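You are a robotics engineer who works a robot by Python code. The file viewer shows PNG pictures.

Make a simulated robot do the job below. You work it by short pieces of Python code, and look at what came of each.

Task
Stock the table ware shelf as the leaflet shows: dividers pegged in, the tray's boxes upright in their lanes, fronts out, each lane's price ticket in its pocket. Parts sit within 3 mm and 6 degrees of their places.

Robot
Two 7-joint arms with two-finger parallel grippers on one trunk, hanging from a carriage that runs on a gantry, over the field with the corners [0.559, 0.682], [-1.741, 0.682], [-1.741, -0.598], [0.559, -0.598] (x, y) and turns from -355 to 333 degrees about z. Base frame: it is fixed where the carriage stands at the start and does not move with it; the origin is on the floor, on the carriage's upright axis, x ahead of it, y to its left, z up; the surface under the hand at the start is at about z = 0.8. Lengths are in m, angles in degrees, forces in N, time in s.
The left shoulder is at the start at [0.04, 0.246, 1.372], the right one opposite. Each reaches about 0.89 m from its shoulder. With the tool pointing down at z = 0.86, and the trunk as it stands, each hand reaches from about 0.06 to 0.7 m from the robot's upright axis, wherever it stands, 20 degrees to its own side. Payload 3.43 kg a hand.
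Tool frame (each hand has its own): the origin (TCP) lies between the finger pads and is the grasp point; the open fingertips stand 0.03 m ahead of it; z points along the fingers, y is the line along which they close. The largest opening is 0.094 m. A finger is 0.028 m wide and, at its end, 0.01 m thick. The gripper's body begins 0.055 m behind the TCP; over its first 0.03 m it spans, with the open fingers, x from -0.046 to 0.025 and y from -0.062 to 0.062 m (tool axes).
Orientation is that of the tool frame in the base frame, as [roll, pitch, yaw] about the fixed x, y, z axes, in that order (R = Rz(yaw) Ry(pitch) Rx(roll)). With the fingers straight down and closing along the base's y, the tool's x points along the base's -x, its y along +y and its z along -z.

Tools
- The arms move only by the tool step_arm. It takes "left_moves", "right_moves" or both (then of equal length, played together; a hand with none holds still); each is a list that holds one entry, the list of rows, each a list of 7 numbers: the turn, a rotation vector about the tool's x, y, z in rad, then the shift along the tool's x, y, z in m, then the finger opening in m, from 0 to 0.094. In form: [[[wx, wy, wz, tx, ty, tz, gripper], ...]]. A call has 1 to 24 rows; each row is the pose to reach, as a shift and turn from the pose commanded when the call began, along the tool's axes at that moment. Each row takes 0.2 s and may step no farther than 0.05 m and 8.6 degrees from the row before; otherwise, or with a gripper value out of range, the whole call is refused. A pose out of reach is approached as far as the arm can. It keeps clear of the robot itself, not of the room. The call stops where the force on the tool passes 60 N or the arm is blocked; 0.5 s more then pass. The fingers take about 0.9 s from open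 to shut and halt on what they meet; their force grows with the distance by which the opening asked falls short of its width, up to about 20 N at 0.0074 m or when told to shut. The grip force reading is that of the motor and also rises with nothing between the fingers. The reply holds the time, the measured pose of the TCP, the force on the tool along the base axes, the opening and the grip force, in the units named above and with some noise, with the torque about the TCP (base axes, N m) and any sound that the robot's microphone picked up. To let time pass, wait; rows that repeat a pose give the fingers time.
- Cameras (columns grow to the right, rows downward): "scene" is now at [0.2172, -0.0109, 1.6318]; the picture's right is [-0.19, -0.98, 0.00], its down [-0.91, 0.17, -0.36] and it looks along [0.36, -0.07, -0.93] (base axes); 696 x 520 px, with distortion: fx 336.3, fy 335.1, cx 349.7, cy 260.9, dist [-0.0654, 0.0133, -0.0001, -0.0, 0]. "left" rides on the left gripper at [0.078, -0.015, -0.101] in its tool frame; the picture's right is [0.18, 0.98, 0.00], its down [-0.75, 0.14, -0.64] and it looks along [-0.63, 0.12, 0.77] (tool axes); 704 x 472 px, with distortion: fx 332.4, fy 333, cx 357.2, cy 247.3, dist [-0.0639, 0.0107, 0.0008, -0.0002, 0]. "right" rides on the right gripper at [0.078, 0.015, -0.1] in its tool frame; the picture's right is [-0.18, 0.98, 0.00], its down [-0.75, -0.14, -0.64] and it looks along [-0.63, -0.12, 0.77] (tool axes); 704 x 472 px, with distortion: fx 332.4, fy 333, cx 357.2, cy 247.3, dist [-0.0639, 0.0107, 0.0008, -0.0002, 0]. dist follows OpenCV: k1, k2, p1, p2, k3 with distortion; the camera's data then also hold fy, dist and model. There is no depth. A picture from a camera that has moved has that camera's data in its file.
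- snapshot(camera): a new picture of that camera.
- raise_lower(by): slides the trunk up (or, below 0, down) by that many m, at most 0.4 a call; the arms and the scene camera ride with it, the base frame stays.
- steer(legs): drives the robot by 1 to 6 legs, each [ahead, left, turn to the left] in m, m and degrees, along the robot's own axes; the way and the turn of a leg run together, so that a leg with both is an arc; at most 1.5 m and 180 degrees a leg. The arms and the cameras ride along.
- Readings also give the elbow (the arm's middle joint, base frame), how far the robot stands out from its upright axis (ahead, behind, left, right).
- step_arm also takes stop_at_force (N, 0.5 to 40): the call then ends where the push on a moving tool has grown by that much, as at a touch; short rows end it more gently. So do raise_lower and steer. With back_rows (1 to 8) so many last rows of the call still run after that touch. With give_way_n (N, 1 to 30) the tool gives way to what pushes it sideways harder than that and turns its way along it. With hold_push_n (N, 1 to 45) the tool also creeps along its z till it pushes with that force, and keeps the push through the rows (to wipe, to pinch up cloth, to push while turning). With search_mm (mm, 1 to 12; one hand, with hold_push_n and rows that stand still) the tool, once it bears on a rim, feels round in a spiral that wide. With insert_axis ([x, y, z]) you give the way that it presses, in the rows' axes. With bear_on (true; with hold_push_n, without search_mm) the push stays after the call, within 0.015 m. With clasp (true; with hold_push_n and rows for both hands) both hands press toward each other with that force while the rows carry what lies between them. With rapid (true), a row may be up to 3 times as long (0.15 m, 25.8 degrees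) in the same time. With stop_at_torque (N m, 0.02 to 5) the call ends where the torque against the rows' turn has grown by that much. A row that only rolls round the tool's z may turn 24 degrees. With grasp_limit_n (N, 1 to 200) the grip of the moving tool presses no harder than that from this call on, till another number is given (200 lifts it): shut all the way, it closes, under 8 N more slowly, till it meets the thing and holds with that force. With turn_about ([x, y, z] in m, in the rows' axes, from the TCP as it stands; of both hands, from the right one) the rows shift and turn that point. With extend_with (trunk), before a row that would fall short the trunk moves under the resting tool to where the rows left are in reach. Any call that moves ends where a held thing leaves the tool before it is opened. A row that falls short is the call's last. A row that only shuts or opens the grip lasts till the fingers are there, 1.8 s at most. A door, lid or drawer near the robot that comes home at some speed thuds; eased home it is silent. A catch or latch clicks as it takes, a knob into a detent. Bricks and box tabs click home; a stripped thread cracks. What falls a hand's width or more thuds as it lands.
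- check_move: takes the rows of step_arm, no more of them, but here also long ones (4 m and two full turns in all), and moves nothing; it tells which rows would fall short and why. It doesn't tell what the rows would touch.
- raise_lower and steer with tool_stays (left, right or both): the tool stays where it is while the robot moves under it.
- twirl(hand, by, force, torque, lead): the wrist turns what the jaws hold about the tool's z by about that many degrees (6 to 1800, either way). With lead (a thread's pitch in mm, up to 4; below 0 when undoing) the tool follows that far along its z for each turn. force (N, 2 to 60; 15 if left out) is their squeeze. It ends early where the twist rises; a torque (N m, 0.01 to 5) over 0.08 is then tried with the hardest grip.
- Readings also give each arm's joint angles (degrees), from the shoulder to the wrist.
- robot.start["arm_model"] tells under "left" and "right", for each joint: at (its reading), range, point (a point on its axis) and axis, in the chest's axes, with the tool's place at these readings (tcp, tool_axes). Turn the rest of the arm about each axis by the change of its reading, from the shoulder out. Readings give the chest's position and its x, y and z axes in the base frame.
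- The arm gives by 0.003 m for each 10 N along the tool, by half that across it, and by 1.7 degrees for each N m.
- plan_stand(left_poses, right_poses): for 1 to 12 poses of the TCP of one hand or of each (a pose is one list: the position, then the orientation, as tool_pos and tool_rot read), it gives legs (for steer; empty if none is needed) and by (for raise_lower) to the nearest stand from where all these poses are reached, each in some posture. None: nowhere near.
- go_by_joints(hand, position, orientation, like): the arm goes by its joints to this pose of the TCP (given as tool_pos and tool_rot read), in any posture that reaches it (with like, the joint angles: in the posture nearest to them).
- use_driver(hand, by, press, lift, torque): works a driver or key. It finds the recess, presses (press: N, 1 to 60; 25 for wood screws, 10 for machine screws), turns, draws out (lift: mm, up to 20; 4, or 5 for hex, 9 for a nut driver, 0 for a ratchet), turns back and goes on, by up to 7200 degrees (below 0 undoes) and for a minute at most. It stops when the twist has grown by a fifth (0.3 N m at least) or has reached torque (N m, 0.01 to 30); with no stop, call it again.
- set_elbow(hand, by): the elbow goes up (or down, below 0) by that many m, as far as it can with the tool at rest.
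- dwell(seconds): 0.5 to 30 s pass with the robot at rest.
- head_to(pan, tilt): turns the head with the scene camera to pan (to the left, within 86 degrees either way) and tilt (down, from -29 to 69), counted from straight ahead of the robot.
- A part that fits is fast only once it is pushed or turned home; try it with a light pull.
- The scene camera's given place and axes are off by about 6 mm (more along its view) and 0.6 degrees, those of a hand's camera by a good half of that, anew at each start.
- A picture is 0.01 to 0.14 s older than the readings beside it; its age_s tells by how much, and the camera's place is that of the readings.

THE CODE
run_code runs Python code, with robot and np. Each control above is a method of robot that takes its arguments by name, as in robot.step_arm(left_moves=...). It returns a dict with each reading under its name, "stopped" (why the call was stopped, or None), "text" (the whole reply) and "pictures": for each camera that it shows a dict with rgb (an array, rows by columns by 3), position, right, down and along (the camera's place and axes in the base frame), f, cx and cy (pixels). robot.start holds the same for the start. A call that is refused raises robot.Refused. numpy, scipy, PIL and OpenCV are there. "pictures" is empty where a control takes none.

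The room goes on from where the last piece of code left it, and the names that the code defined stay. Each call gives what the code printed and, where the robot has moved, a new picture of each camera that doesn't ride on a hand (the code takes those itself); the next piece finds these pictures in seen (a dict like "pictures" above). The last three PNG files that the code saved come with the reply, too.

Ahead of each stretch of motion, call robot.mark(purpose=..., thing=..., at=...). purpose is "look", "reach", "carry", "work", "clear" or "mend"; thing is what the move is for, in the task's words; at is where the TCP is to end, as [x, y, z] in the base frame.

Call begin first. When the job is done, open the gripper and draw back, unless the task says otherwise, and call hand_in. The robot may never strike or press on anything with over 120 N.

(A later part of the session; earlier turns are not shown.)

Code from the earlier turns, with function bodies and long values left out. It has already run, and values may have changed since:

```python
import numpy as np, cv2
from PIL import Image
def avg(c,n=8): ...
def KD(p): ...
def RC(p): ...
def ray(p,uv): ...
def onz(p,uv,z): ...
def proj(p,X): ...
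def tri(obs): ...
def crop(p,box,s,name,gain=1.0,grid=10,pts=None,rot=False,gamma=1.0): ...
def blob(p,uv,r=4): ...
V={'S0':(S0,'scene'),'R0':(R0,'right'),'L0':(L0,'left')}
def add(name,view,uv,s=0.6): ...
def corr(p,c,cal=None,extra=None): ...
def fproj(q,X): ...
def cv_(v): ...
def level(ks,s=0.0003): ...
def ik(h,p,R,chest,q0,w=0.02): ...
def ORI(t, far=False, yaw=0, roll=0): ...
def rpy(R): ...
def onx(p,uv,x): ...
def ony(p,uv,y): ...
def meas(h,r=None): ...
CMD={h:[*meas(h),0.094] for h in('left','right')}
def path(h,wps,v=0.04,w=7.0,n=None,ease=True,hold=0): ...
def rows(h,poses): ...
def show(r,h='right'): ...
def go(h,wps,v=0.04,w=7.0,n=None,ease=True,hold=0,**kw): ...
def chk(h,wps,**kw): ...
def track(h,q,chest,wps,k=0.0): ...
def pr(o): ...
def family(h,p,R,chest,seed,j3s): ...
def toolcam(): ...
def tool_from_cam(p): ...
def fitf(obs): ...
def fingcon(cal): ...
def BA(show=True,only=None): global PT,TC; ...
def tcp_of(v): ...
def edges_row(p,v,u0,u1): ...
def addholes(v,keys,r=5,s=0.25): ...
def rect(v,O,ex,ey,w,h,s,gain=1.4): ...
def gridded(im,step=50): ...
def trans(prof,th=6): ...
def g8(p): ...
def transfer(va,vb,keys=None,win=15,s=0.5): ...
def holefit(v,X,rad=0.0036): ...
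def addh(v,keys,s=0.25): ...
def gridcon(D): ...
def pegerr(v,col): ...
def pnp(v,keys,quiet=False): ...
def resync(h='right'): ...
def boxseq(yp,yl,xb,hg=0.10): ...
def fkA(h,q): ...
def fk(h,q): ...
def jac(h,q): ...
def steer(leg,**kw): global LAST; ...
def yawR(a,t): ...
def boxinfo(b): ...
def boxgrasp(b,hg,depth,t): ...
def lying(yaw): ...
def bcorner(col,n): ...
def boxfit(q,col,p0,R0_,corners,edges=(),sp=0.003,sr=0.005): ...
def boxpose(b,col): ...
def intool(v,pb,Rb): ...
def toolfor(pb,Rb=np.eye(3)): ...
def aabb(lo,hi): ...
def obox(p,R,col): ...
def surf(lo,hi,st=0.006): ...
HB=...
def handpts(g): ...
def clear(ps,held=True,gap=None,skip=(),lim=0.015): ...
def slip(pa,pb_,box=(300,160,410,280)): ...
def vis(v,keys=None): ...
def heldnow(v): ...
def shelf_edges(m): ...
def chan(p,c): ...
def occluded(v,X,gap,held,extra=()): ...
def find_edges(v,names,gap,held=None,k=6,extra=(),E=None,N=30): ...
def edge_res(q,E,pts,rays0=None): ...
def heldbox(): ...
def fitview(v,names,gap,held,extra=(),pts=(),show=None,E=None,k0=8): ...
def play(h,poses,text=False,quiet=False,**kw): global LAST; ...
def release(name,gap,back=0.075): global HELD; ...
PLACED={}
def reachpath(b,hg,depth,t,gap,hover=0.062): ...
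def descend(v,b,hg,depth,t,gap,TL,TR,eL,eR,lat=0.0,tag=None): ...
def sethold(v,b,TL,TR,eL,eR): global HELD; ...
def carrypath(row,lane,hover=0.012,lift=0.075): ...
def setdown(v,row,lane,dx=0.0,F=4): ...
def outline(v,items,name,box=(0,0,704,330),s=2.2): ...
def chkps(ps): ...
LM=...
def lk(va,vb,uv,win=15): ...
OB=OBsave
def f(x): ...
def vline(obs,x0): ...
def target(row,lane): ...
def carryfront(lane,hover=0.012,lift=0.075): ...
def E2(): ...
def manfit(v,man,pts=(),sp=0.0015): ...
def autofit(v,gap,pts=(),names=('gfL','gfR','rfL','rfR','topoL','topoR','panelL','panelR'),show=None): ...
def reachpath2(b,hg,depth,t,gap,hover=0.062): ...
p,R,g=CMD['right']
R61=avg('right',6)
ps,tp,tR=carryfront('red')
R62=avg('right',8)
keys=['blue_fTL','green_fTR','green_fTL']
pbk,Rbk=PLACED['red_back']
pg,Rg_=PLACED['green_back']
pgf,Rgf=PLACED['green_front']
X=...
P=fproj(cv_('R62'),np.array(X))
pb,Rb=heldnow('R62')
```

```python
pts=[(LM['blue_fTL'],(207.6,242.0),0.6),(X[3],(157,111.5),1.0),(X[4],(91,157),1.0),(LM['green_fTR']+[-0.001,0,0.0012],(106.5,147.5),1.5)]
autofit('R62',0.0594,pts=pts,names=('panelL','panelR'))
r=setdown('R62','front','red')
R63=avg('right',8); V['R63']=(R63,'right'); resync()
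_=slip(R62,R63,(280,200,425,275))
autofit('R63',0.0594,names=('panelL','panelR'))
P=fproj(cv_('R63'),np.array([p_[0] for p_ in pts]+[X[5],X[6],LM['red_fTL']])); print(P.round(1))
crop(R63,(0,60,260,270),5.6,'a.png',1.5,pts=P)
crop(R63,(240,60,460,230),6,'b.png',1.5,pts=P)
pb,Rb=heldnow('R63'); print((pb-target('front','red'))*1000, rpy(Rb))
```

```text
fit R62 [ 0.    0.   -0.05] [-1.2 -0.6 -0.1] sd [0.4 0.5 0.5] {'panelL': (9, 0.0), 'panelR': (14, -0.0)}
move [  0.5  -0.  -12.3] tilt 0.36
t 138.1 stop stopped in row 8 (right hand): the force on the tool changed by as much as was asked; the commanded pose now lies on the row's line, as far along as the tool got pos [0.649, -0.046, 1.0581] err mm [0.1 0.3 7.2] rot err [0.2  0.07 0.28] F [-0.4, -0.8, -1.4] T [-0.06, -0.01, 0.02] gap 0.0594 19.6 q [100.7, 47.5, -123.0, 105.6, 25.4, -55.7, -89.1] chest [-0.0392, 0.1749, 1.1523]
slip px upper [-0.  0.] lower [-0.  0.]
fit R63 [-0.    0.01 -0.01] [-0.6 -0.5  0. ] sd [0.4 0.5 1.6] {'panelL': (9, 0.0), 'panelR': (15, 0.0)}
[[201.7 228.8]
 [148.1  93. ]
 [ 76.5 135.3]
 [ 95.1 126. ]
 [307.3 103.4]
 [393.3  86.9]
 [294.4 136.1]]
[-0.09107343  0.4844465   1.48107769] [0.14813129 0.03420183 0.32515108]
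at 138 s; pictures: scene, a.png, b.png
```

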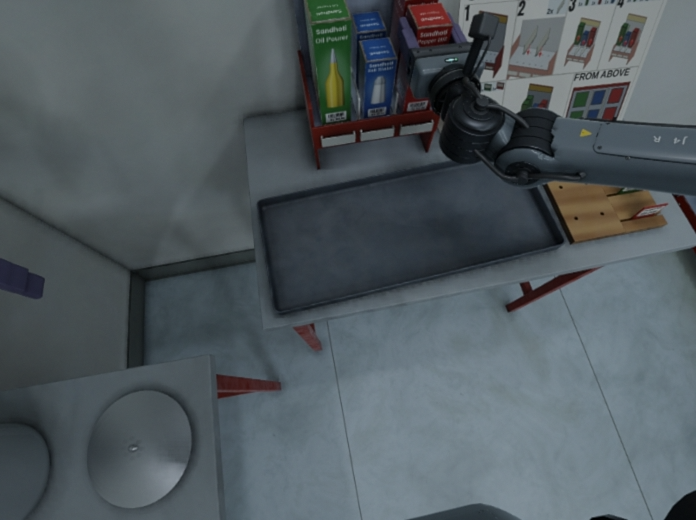

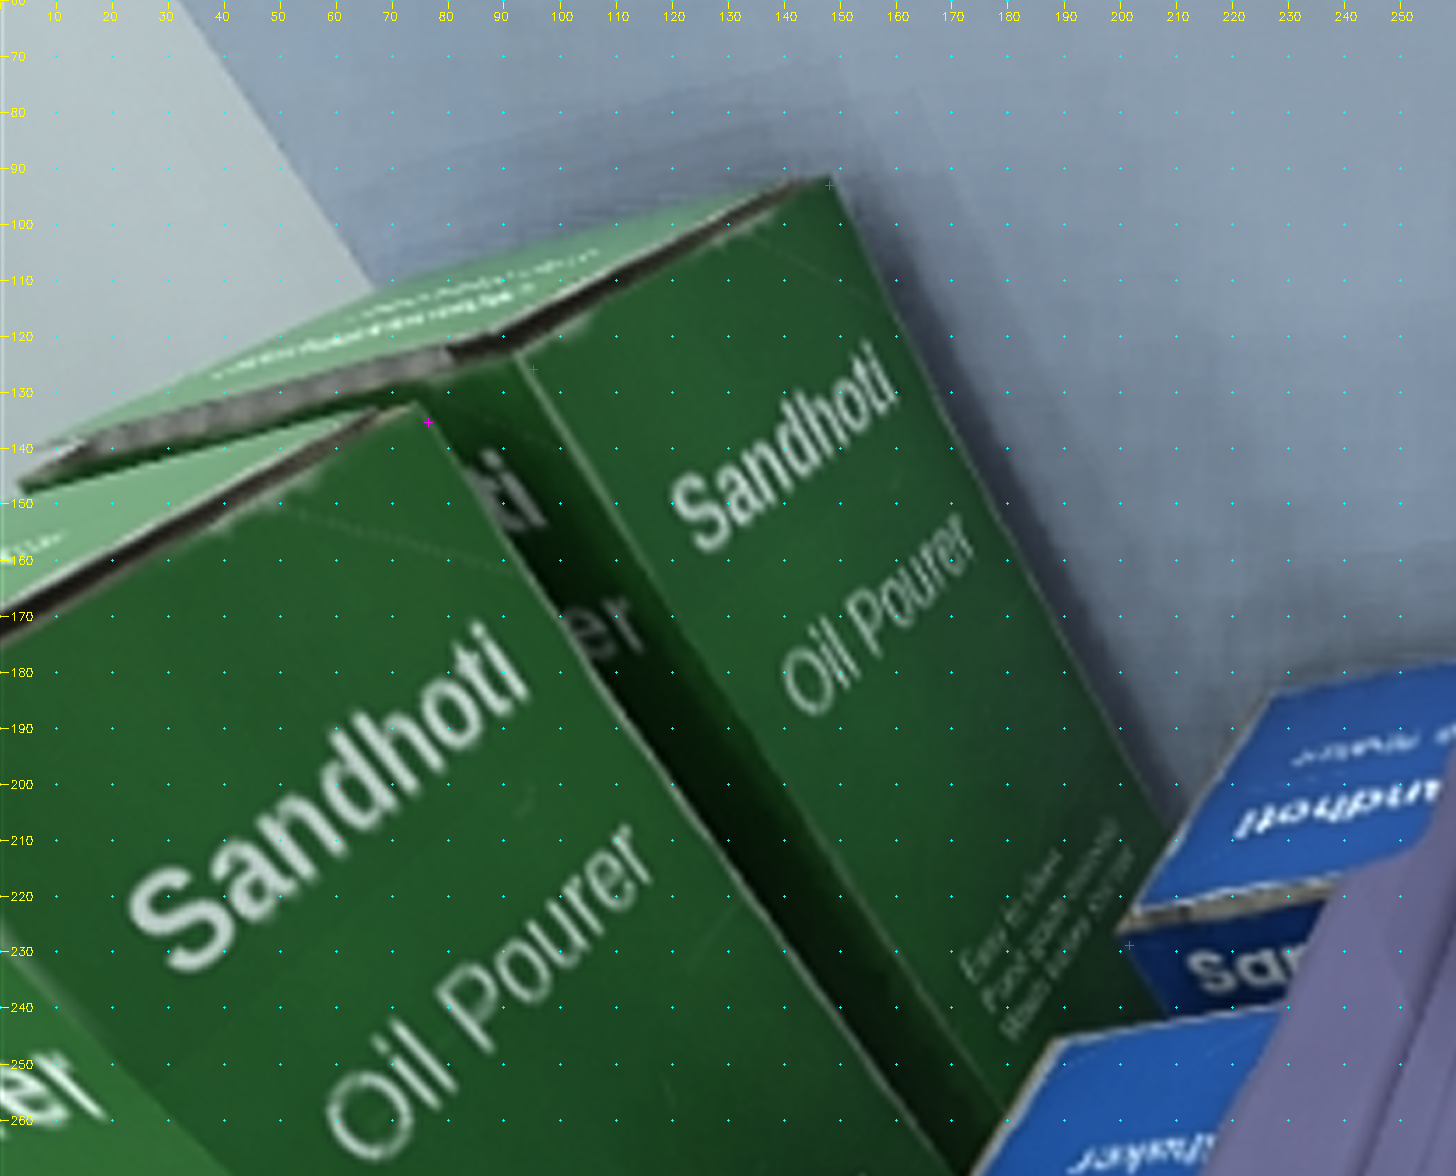

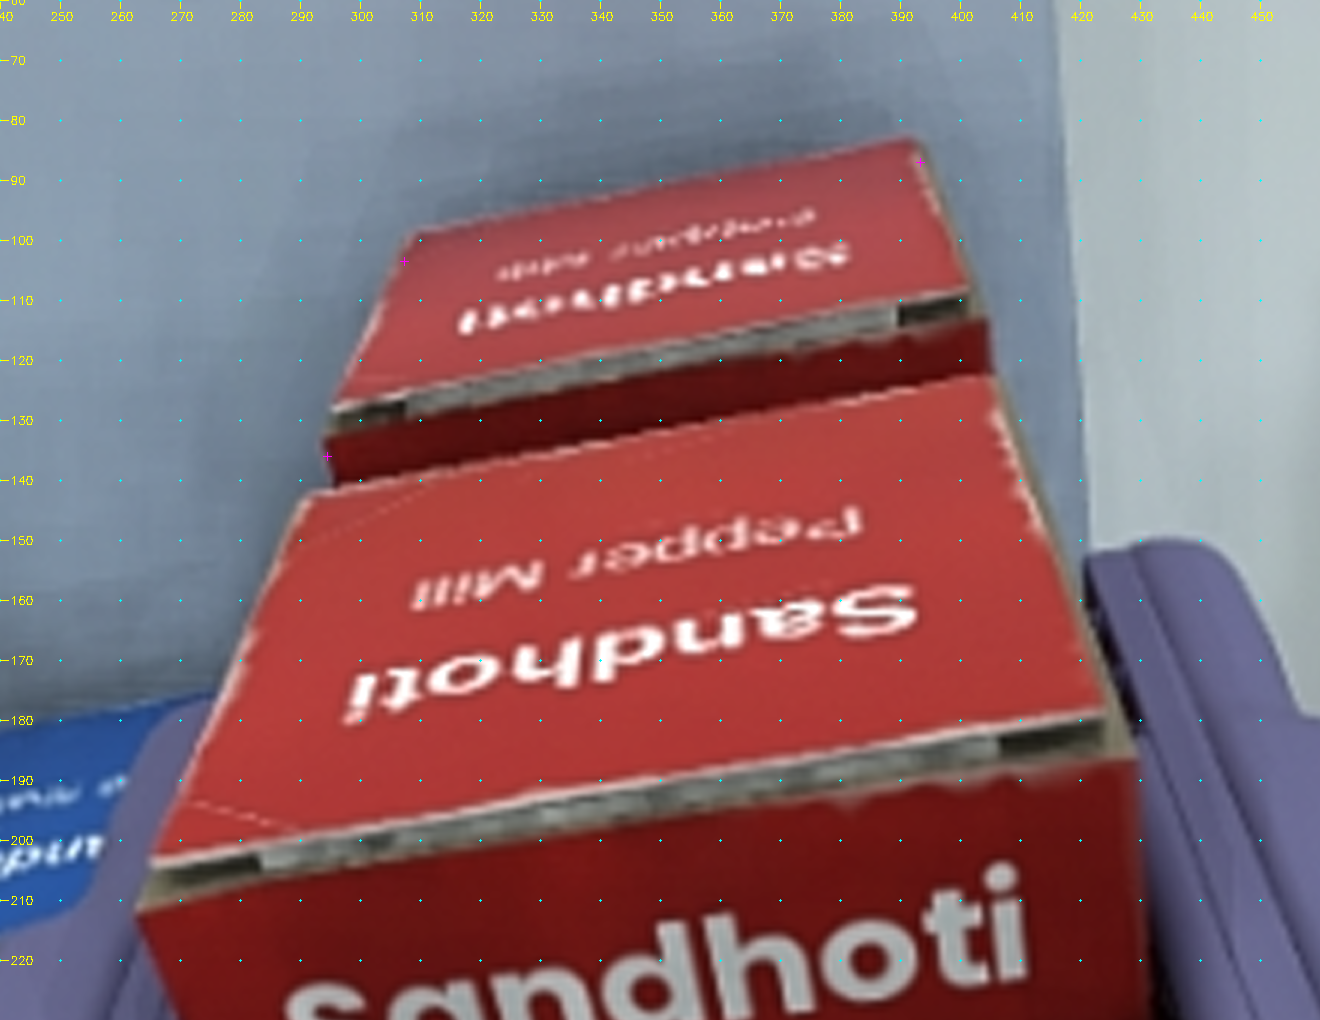

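```python
pts=[(LM['blue_fTL'],(199.5,226.3),0.6),(X[3],(148.3,91.3),1.0),(X[4],(74.7,131.8),1.0),(pts[3][0],(92.2,123),1.5),(LM['red_fTL'],(293.5,133),0.7)]
autofit('R63',0.0594,pts=pts,names=('panelL','panelR'))
q=cv_('R63'); print([(fproj(q,np.array(X_)[None])[0]-uv).round(1) for X_,uv,_ in pts])
pb,Rb=heldnow('R63'); print((pb-target('front','red'))*1000, rpy(Rb))
print({k:np.round(v,4).tolist() for k,v in PT.items()})
```

```text
fit R63 [-0.    0.02 -0.04] [-0.6 -0.5 -1.5] sd [0.3 0.4 0.4] {'panelL': (9, -0.0), 'panelR': (15, 0.0)}
[array([0.9, 0.4]), array([-1.5, -1. ]), array([-0.4,  0.2]), array([ 0.9, -0.2]), array([-0., -0.])]
[-0.11074066  0.39001346 -0.06809869] [0.12550768 0.0332998  0.33529348]
{'F1': [0.6576, 0.0982, 0.9193], 'F2': [0.6575, 0.0641, 0.9192], 'F3': [0.6575, 0.03, 0.9192], 'F4': [0.6575, -0.004, 0.9192], 'F5': [0.6574, -0.0381, 0.9193], 'B1': [0.7327, 0.0981, 0.9194], 'B2': [0.7327, 0.064, 0.9193], 'B3': [0.7326, 0.0299, 0.9193], 'B4': [0.7325, -0.0041, 0.9193], 'B5': [0.7325, -0.0382, 0.9193], 'footL': [0.6267, 0.1491, 0.8001], 'footR': [0.6258, -0.0909, 0.8001], 'sideRtopfront': [0.626, -0.0911, 0.9689], 'sideLtopfront': [0.6263, 0.1494, 0.9691], 'sideLtopback': [0.7693, 0.1492, 0.9719], 'sideRtopback': [0.7691, -0.0918, 0.9702], 'floorBL': [0.7643, 0.1455, 0.9213], 'floorBR': [0.7643, -0.0887, 0.9197], 'pocketL_outer_top_L': [0.616, 0.1382, 0.9033], 'pocketR_outer_top_R': [0.6153, -0.0792, 0.9038], 'D1far': [0.5062, -0.3386, 0.8635], 'D1near': [0.3756, -0.3376, 0.8635], 'D2far': [0.5061, -0.3988, 0.8635], 'D2near': [0.3774, -0.3979, 0.8635], 'brdFL': [0.5261, -0.3136, 0.8154], 'brdFR': [0.5263, -0.5276, 0.8154], 'brdNR': [0.3567, -0.5274, 0.8154], 'tbL': [0.5066, -0.4536, 0.8521], 'tbR': [0.5062, -0.5093, 0.8521], 'tgL': [0.4468, -0.4539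, 0.852], 'tgR': [0.4461, -0.5093, 0.8524], 'trL': [0.3865, -0.4541, 0.8521], 'trR': [0.3864, -0.5093, 0.8522], 'b1TL': [0.5004, 0.2521, 0.8546], 'b1TR': [0.5048, 0.2025, 0.8547], 'b1BL': [0.3815, 0.2416, 0.8546], 'b1BR': [0.387, 0.1914, 0.8546], 'b2TL': [0.5296, 0.156, 0.8592], 'b2TR': [0.5304, 0.1018, 0.8594], 'b3TL': [0.5446, 0.0787, 0.8595], 'b3TR': [0.5482, 0.0226, 0.8596], 'b4TL': [0.5354, -0.0085, 0.8592], 'b4TR': [0.5401, -0.0628, 0.8594], 'b5TL': [0.5203, -0.1133, 0.8546], 'b5TR': [0.5196, -0.1633, 0.8546], 'b5BL': [0.4021, -0.1108, 0.8546], 'b5BR': [0.4008, -0.1612, 0.8546], 'b6TL': [0.5583, -0.192, 0.8596], 'b6TR': [0.56, -0.2491, 0.8596], 'lgTL': [0.4446, -0.4577, 0.8479], 'lgTR': [0.4444, -0.5058, 0.848], 'lgBL': [0.4422, -0.4577, 0.8237], 'lgBR': [0.4413, -0.5045, 0.825], 'lbTL': [0.5041, -0.4577, 0.8482], 'lbTR': [0.5047, -0.5064, 0.8476], 'lbBL': [0.5019, -0.4572, 0.8241], 'lbBR': [0.5012, -0.5049, 0.8247], 'slotgN': [0.4389, -0.5275, 0.8155], 'slotgF': [0.4443, -0.5278, 0.8152], 'slotbN': [0.4986, -0.5273, 0.8154], 'slotbF': [0.5041, -0.5279, 0.8152], 'slotgNin': [0.439, -0.4286, 0.8152], 'slotbNin': [0.4991, -0.4283, 0.8154], 'D1footfarL': [0.5062, -0.3344, 0.8197], 'bhN': [0.4042, -0.3384, 0.8154], 'pR_topL': [0.6143, -0.0151, 0.9043], 'pR_botR': [0.6139, -0.0793, 0.8828], 'pR_botL': [0.6137, -0.015, 0.8826], 'pM_topR': [0.6153, -0.0032, 0.904], 'pM_topL': [0.6141, 0.0615, 0.905], 'pM_botR': [0.6131, -0.0025, 0.8832], 'pM_botL': [0.6143, 0.0626, 0.8819], 'pL_topR': [0.6154, 0.072, 0.9032], 'pL_botR': [0.614, 0.0732, 0.8827], 'pL_botL': [0.6139, 0.1377, 0.8821], 'railBotR': [0.6221, -0.0919, 0.8699], 'railTopInR': [0.6257, -0.0888, 0.9262], 'pR_wallbackR': [0.6215, -0.0787, 0.9052], 'pR_wallbackL': [0.6212, -0.0171, 0.9054], 'lfNL': [0.6181, -0.4015, 0.8255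], 'lfFL': [0.6612, -0.4017, 0.9], 'lfBL': [0.6103, -0.1346, 0.8062], 'lfg1': [0.6418, -0.4463, 0.8508], 'lfg2': [0.6406, -0.4439, 0.8619], 'lfb': [0.6628, -0.4881, 0.883], 'bhF': [0.4791, -0.3385, 0.8154], 'b2BR': [0.3671, 0.0999, 0.8591], 'b2BL': [0.3659, 0.1542, 0.8591], 'b3BR': [0.3604, 0.0108, 0.8595], 'b3BL': [0.356, 0.0663, 0.8595], 'b4BR': [0.3772, -0.0764, 0.8591], 'b4BL': [0.372, -0.0212, 0.8591], 'b6BR': [0.3715, -0.2536, 0.8595], 'b6BL': [0.3696, -0.1989, 0.8595], 'c5TL': [0.5505, -0.1135, 0.8546], 'c5TR': [0.5493, -0.1637, 0.8546], 'c5BL': [0.433, -0.1107, 0.8545], 'c5BR': [0.4316, -0.1608, 0.8546]}
at 138 s; pictures: none, as the robot has not moved
```

```python
PLACED['red_front']=heldnow('R63'); OB['red_front']=obox(*PLACED['red_front'],'red'); HELD={}
release('red box (Pepper Mill), front row',0.067)
R64=avg('right',10); V['R64']=(R64,'right'); resync()
Image.fromarray(np.clip(cv2.resize(R64['rgb']*1.3,None,fx=2,fy=2,interpolation=cv2.INTER_CUBIC),0,255).astype(np.uint8)).save('b.png')
S=avg('scene',10); print([k for k in V if not k.startswith('R')])
crop(S,(280,0,696,260),3.6,'a.png',1.3,grid=0)
```

```text
t 139.9 stop None pos [0.5752, -0.0474, 1.0643] err mm [ 1.2 -1.4 -1.8] rot err [0.2  0.05 0.28] F [0.2, 0.1, 0.0] T [-0.02, -0.01, 0.02] gap 0.0672 0.0 q [97.7, 54.8, -123.0, 120.3, 42.2, -60.5, -108.8] chest [-0.0397, 0.1749, 1.1545]
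['S0', 'L0', 'S5', 'S6', 'S7', 'S20', 'S22', 'S24', 'S26']
at 140 s; pictures: scene, b.png, a.png
```

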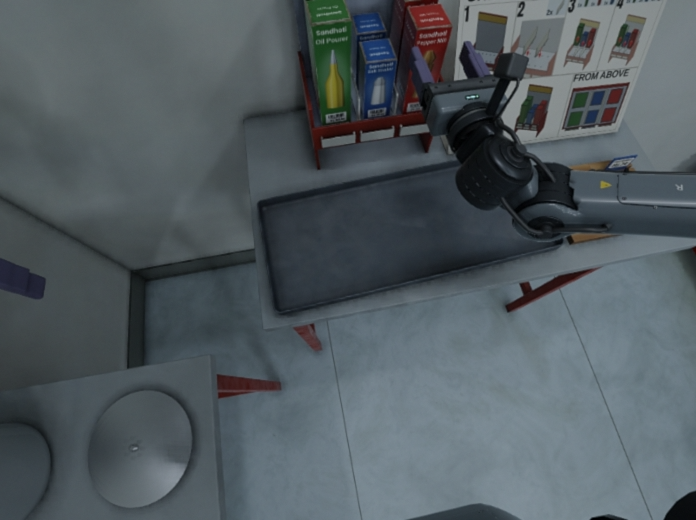

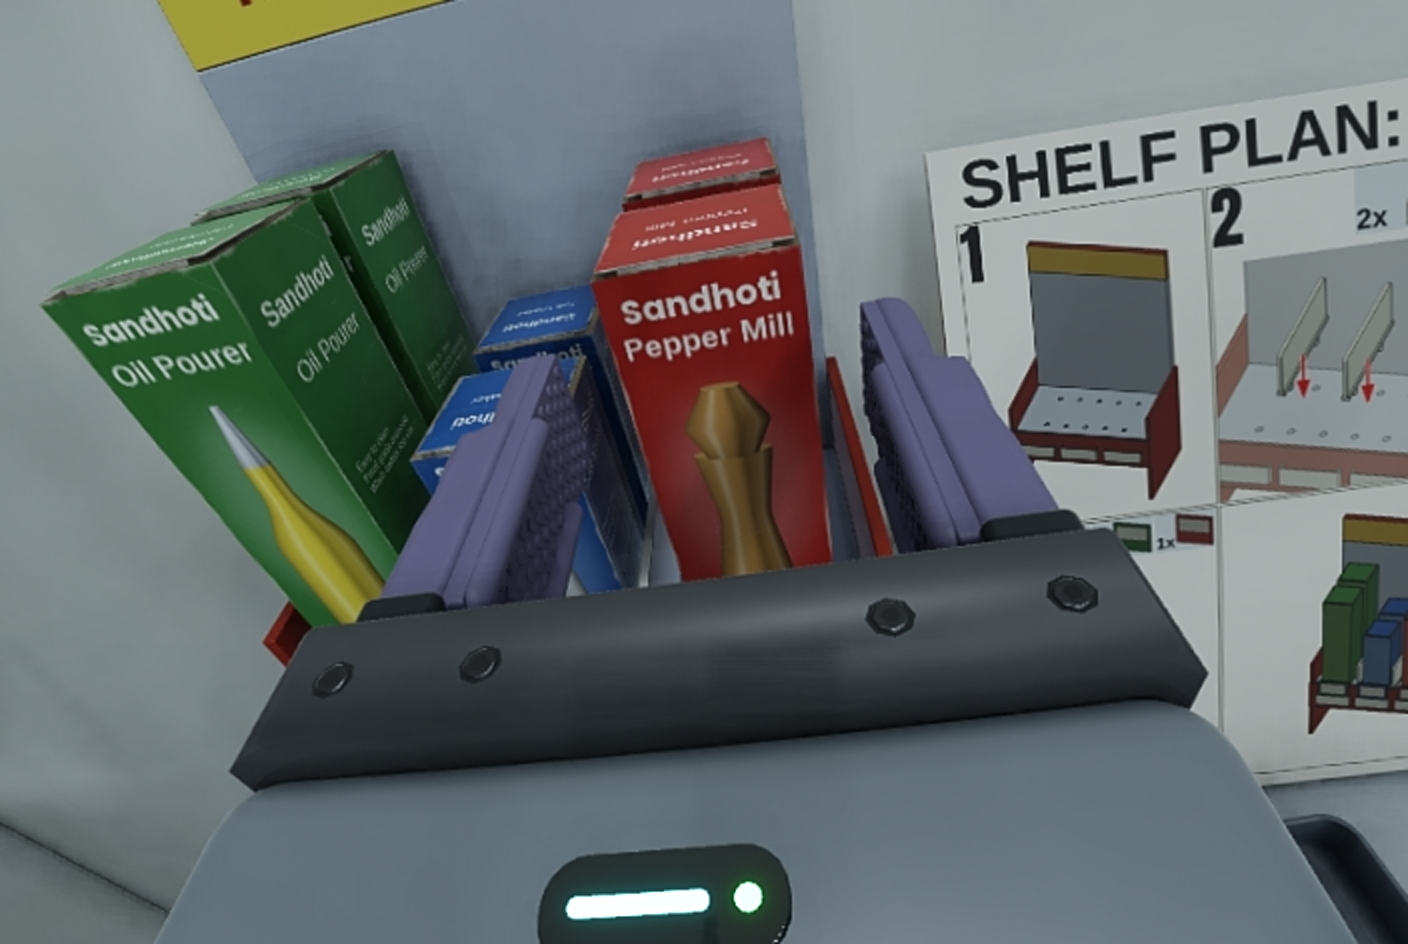

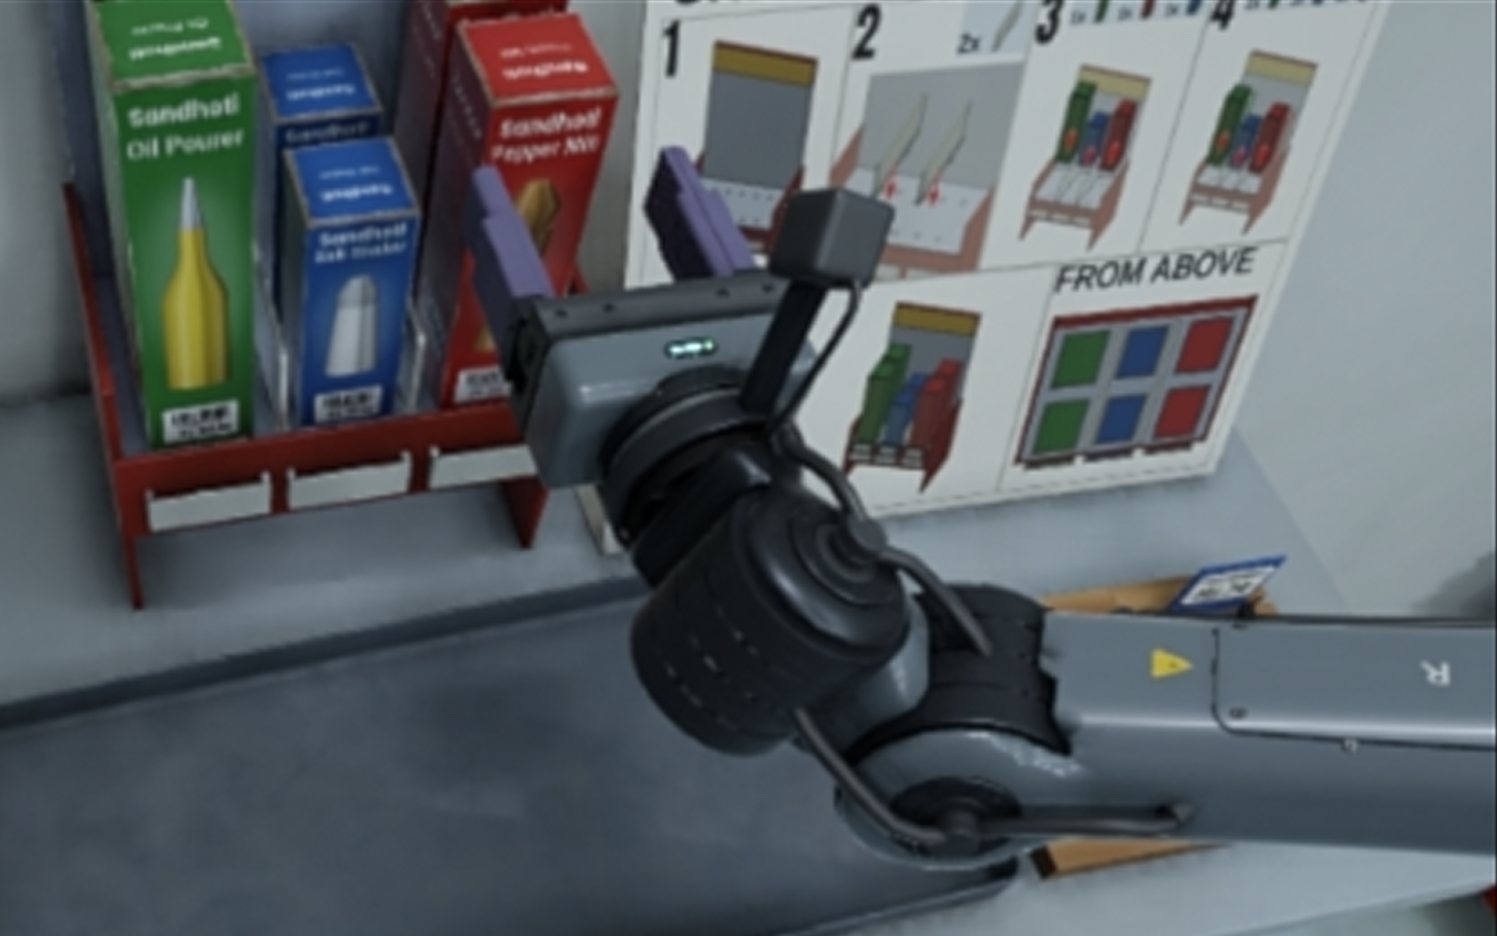

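```python
for v in V:
    try:
        q=cv_(v)
    except Exception as e:
        print(v,'err',e); continue
    out=[]
    for k in('tgL','trL','pR_topL','pM_topL'):
        X_=PT[k]; d=(X_-q['position'])@q['along']
        uv=fproj(q,X_[None])[0]
        if d>0 and 0<uv[0]<700 and 0<uv[1]<(330 if v[0]=='R' else 470): out.append((k,uv.round(0).tolist(),round(d,2)))
    if out: print(v,np.round(q['position'],2),out)
print({k:(v[0].round(3),v[2].round(3)) for k,v in OB.items()})
```

```text
S0 [ 0.22 -0.01  1.62] [('tgL', [509.0, 256.0], np.float64(0.82)), ('trL', [518.0, 278.0], np.float64(0.8)), ('pR_topL', [322.0, 216.0], np.float64(0.8)), ('pM_topL', [290.0, 222.0], np.float64(0.8))]
R0 [ 0.35 -0.31  1.36] [('tgL', [270.0, 89.0], np.float64(0.47)), ('trL', [256.0, 43.0], np.float64(0.43)), ('pR_topL', [580.0, 162.0], np.float64(0.49)), ('pM_topL', [631.0, 155.0], np.float64(0.48))]
L0 [0.33 0.4  1.35] [('pR_topL', [48.0, 162.0], np.float64(0.47)), ('pM_topL', [99.0, 170.0], np.float64(0.48))]
R1 [ 0.33 -0.32  1.15] [('tgL', [229.0, 112.0], np.float64(0.3)), ('trL', [195.0, 41.0], np.float64(0.25)), ('pR_topL', [682.0, 214.0], np.float64(0.33))]
R2 [ 0.35 -0.33  1.01] [('tgL', [168.0, 194.0], np.float64(0.19)), ('trL', [97.0, 97.0], np.float64(0.15))]
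R3 [ 0.35 -0.32  0.95] [('tgL', [117.0, 273.0], np.float64(0.15)), ('trL', [3.0, 170.0], np.float64(0.11))]
R4 [ 0.35 -0.32  0.95] [('tgL', [121.0, 270.0], np.float64(0.15)), ('trL', [7.0, 166.0], np.float64(0.11))]
R5 [ 0.35 -0.32  0.98] [('tgL', [145.0, 223.0], np.float64(0.17)), ('trL', [55.0, 120.0], np.float64(0.13))]
S5 [ 0.22 -0.01  1.62] [('tgL', [509.0, 256.0], np.float64(0.82)), ('trL', [518.0, 278.0], np.float64(0.8)), ('pR_topL', [322.0, 216.0], np.float64(0.8)), ('pM_topL', [290.0, 222.0], np.float64(0.8))]
R6 [ 0.33 -0.28  1.17] [('tgL', [194.0, 119.0], np.float64(0.32)), ('trL', [159.0, 56.0], np.float64(0.28)), ('pR_topL', [627.0, 212.0], np.float64(0.36)), ('pM_topL', [697.0, 203.0], np.float64(0.35))]
S6 [ 0.22 -0.01  1.62] [('tgL', [510.0, 256.0], np.float64(0.82)), ('trL', [518.0, 278.0], np.float64(0.8)), ('pR_topL', [322.0, 216.0], np.float64(0.8)), ('pM_topL', [290.0, 221.0], np.float64(0.8))]
S7 [0.35 0.15 1.61] [('tgL', [587.0, 293.0], np.float64(0.79)), ('trL', [597.0, 318.0], np.float64(0.76)), ('pR_topL', [398.0, 254.0], np.float64(0.77)), ('pM_topL', [365.0, 260.0], np.float64(0.76))]
R7 [ 0.46 -0.12  1.16] [('pR_topL', [506.0, 126.0], np.float64(0.28)), ('pM_topL', [596.0, 113.0], np.float64(0.27))]
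R8 [0.59 0.08 1.08] [('pR_topL', [158.0, 20.0], np.float64(0.15))]
R9 [0.6  0.08 1.07] [('pR_topL', [131.0, 7.0], np.float64(0.13))]
R10 [0.6  0.08 1.05] [('pR_topL', [116.0, 15.0], np.float64(0.12))]
R11 [0.59 0.08 1.12] [('pR_topL', [191.0, 11.0], np.float64(0.17))]
R12 [ 0.35 -0.38  1.01] [('tgL', [258.0, 178.0], np.float64(0.19)), ('trL', [205.0, 67.0], np.float64(0.14))]
R13 [ 0.35 -0.39  0.95] [('tgL', [236.0, 255.0], np.float64(0.14)), ('trL', [151.0, 130.0], np.float64(0.1))]
R14 [ 0.35 -0.39  0.95] [('tgL', [236.0, 255.0], np.float64(0.14)), ('trL', [151.0, 129.0], np.float64(0.1))]
S20 [0.18 0.17 1.61] [('tgL', [566.0, 230.0], np.float64(0.85)), ('trL', [576.0, 251.0], np.float64(0.82)), ('pR_topL', [389.0, 190.0], np.float64(0.83)), ('pM_topL', [359.0, 195.0], np.float64(0.82))]
R21 [ 0.6  -0.15  1.23] [('tgL', [655.0, 23.0], np.float64(0.32)), ('trL', [633.0, 80.0], np.float64(0.37))]
S22 [0.18 0.17 1.4 ] [('tgL', [627.0, 183.0], np.float64(0.65)), ('trL', [642.0, 208.0], np.float64(0.63)), ('pR_topL', [401.0, 128.0], np.float64(0.63)), ('pM_topL', [361.0, 134.0], np.float64(0.62))]
S24 [0.18 0.17 1.4 ] [('tgL', [628.0, 182.0], np.float64(0.64)), ('trL', [643.0, 208.0], np.float64(0.62)), ('pR_topL', [401.0, 127.0], np.float64(0.63)), ('pM_topL', [361.0, 133.0], np.float64(0.62))]
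S26 [0.18 0.17 1.4 ] [('tgL', [628.0, 182.0], np.float64(0.65)), ('trL', [643.0, 208.0], np.float64(0.62)), ('pR_topL', [401.0, 127.0], np.float64(0.63)), ('pM_topL', [361.0, 133.0], np.float64(0.62))]
R37 [ 0.58 -0.24  1.01] [('trL', [697.0, 284.0], np.float64(0.22))]
R51 [0.48 0.02 1.11] [('pR_topL', [446.0, 299.0], np.float64(0.24)), ('pM_topL', [343.0, 311.0], np.float64(0.25))]
{'table': (array([ 0.555, -0.15 ,  0.752]), array([0.255, 0.45 , 0.052])), 'floor': (array([0.694, 0.03 , 0.895]), array([0.072, 0.122, 0.025])), 'rail': (array([0.624, 0.03 , 0.899]), array([0.003, 0.122, 0.029])), 'sideL': (array([0.699, 0.149, 0.885]), array([0.076, 0.003, 0.085])), 'sideR': (array([ 0.699, -0.089,  0.885]), array([0.076, 0.003, 0.085])), 'back': (array([0.77, 0.03, 1.  ]), array([0.005, 0.116, 0.2  ])), 'header': (array([0.768, 0.03 , 1.174]), array([0.007, 0.116, 0.026])), 'd1': (array([0.695, 0.064, 0.943]), array([0.065, 0.002, 0.024])), 'd2': (array([ 0.695, -0.004,  0.943]), array([0.065, 0.002, 0.024])), 'pockets': (array([0.618, 0.03 , 0.894]), array([0.005, 0.109, 0.012])), 'board': (array([ 0.442, -0.42 ,  0.808]), array([0.086, 0.107, 0.008])), 'leaflet': (array([ 0.703, -0.346,  0.925]), array([0.02 , 0.212, 0.155])), 'blue_back': (array([0.729, 0.029, 0.978]), array([0.025, 0.025, 0.059])), 'blue_front': (array([0.659, 0.03 , 0.979]), array([0.025, 0.025, 0.059])), 'green_front': (array([0.66 , 0.105, 1.013]), array([0.028, 0.028, 0.094])), 'green_back': (array([0.729, 0.105, 1.014]), array([0.028, 0.028, 0.094])), 'red_back': (array([ 0.73 , -0.046,  1.   ]), array([0.028, 0.028, 0.082])), 'red_front': (array([ 0.659, -0.046,  1.001]), array([0.028, 0.027, 0.082]))}
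at 140 s; pictures: none, as the robot has not moved
```

```python
crop(V['R13'][0],(0,60,340,400),4,'a.png',1.5,grid=20)
crop(V['R8'][0],(0,0,400,140),3.8,'b.png',1.5,grid=20)
crop(V['R51'][0],(200,220,600,400),3.8,'c.png',1.5,grid=20)
print({k:(v.min(0).round(3),v.max(0).round(3)) for k,v in HB.items()})
```

```text
{'body': (array([-0.046, -0.063, -0.24 ]), array([ 0.042,  0.063, -0.055])), 'cam': (array([ 0.059, -0.009, -0.129]), array([ 0.11 ,  0.041, -0.086]))}
at 140 s; pictures: a.png, b.png, c.png
```

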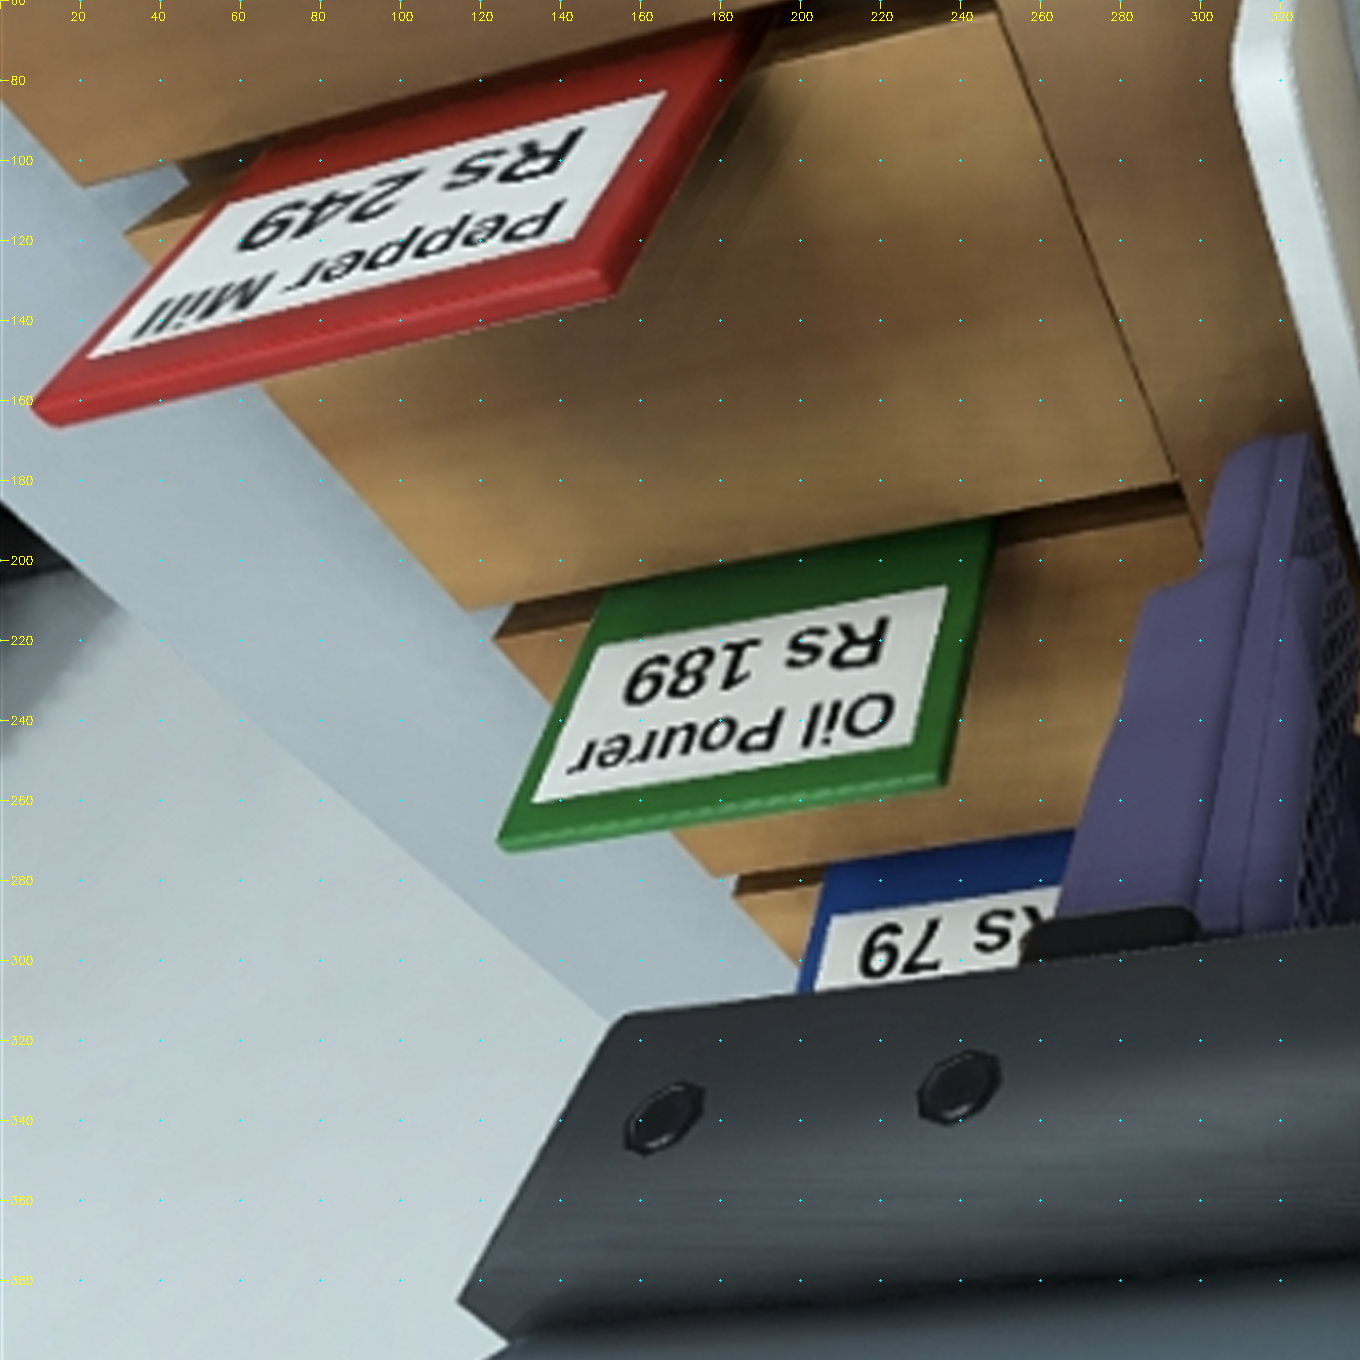

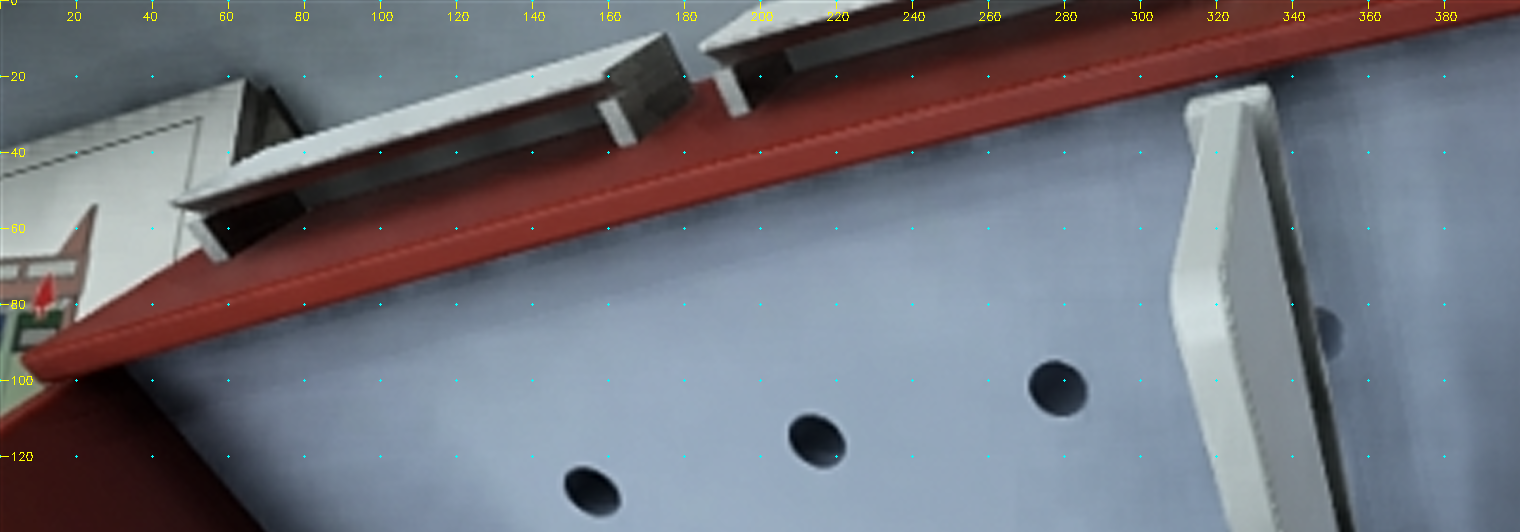

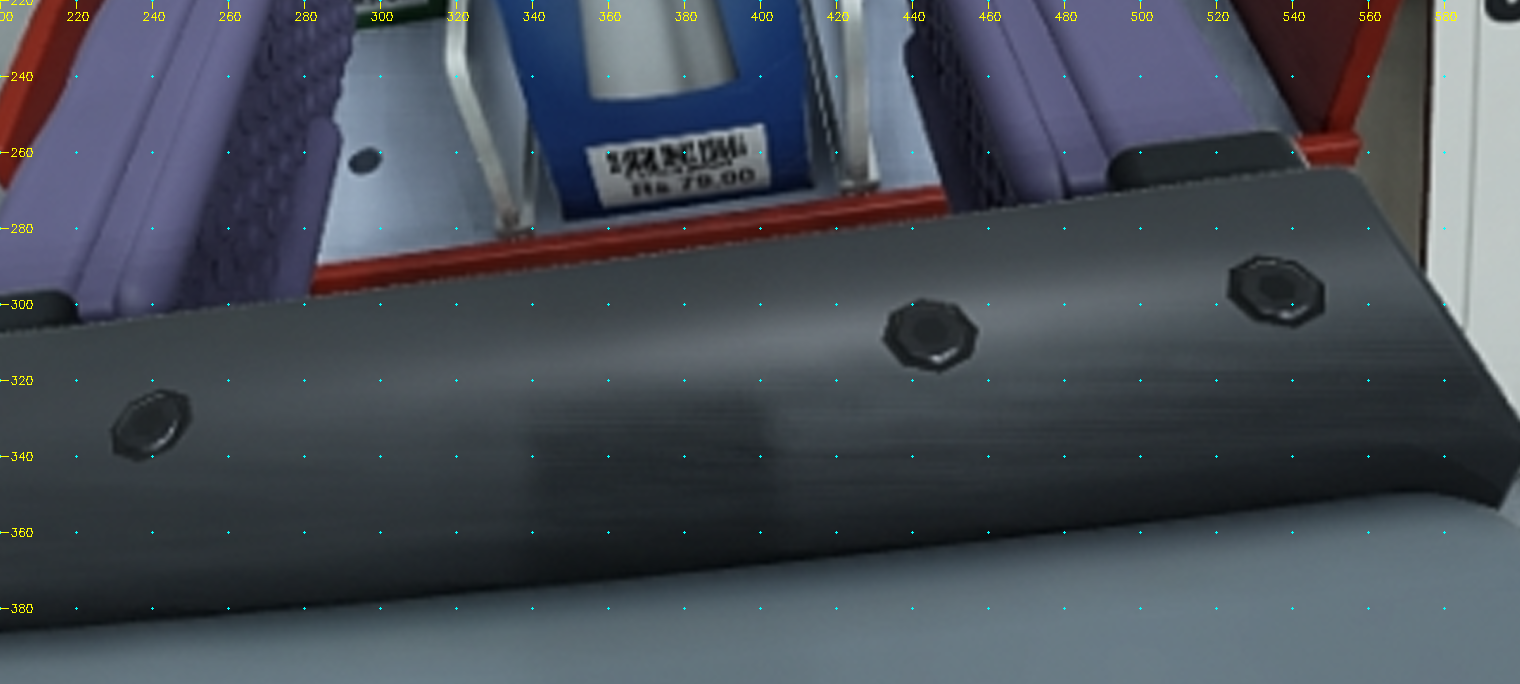

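```python
def multi(items,name):
    ims=[]
    for p_,box,s,g_ in items:
        crop(p_,box,s,'/tmp/_t.png',g_,grid=10); ims.append(np.array(Image.open('/tmp/_t.png')))
    W=max(i.shape[1] for i in ims); Image.fromarray(np.concatenate([np.pad(i,((0,4),(0,W-i.shape[1]),(0,0))) for i in ims])).save(name)
multi([(V['R8'][0],(30,0,230,80),7.5,1.6),(V['R10'][0],(0,0,200,85),7.5,1.6)],'a.png')
multi([(V['R7'][0],(420,80,660,160),6,1.6),(V['R56'][0],(620,390,704,460),9,1.5)],'b.png')
multi([(V['R58'][0],(580,290,680,370),9,1.5),(V['R55'][0],(620,400,704,460),9,1.5)],'c.png')
```

```text
at 140 s; pictures: b.png, _t.png, c.png
```

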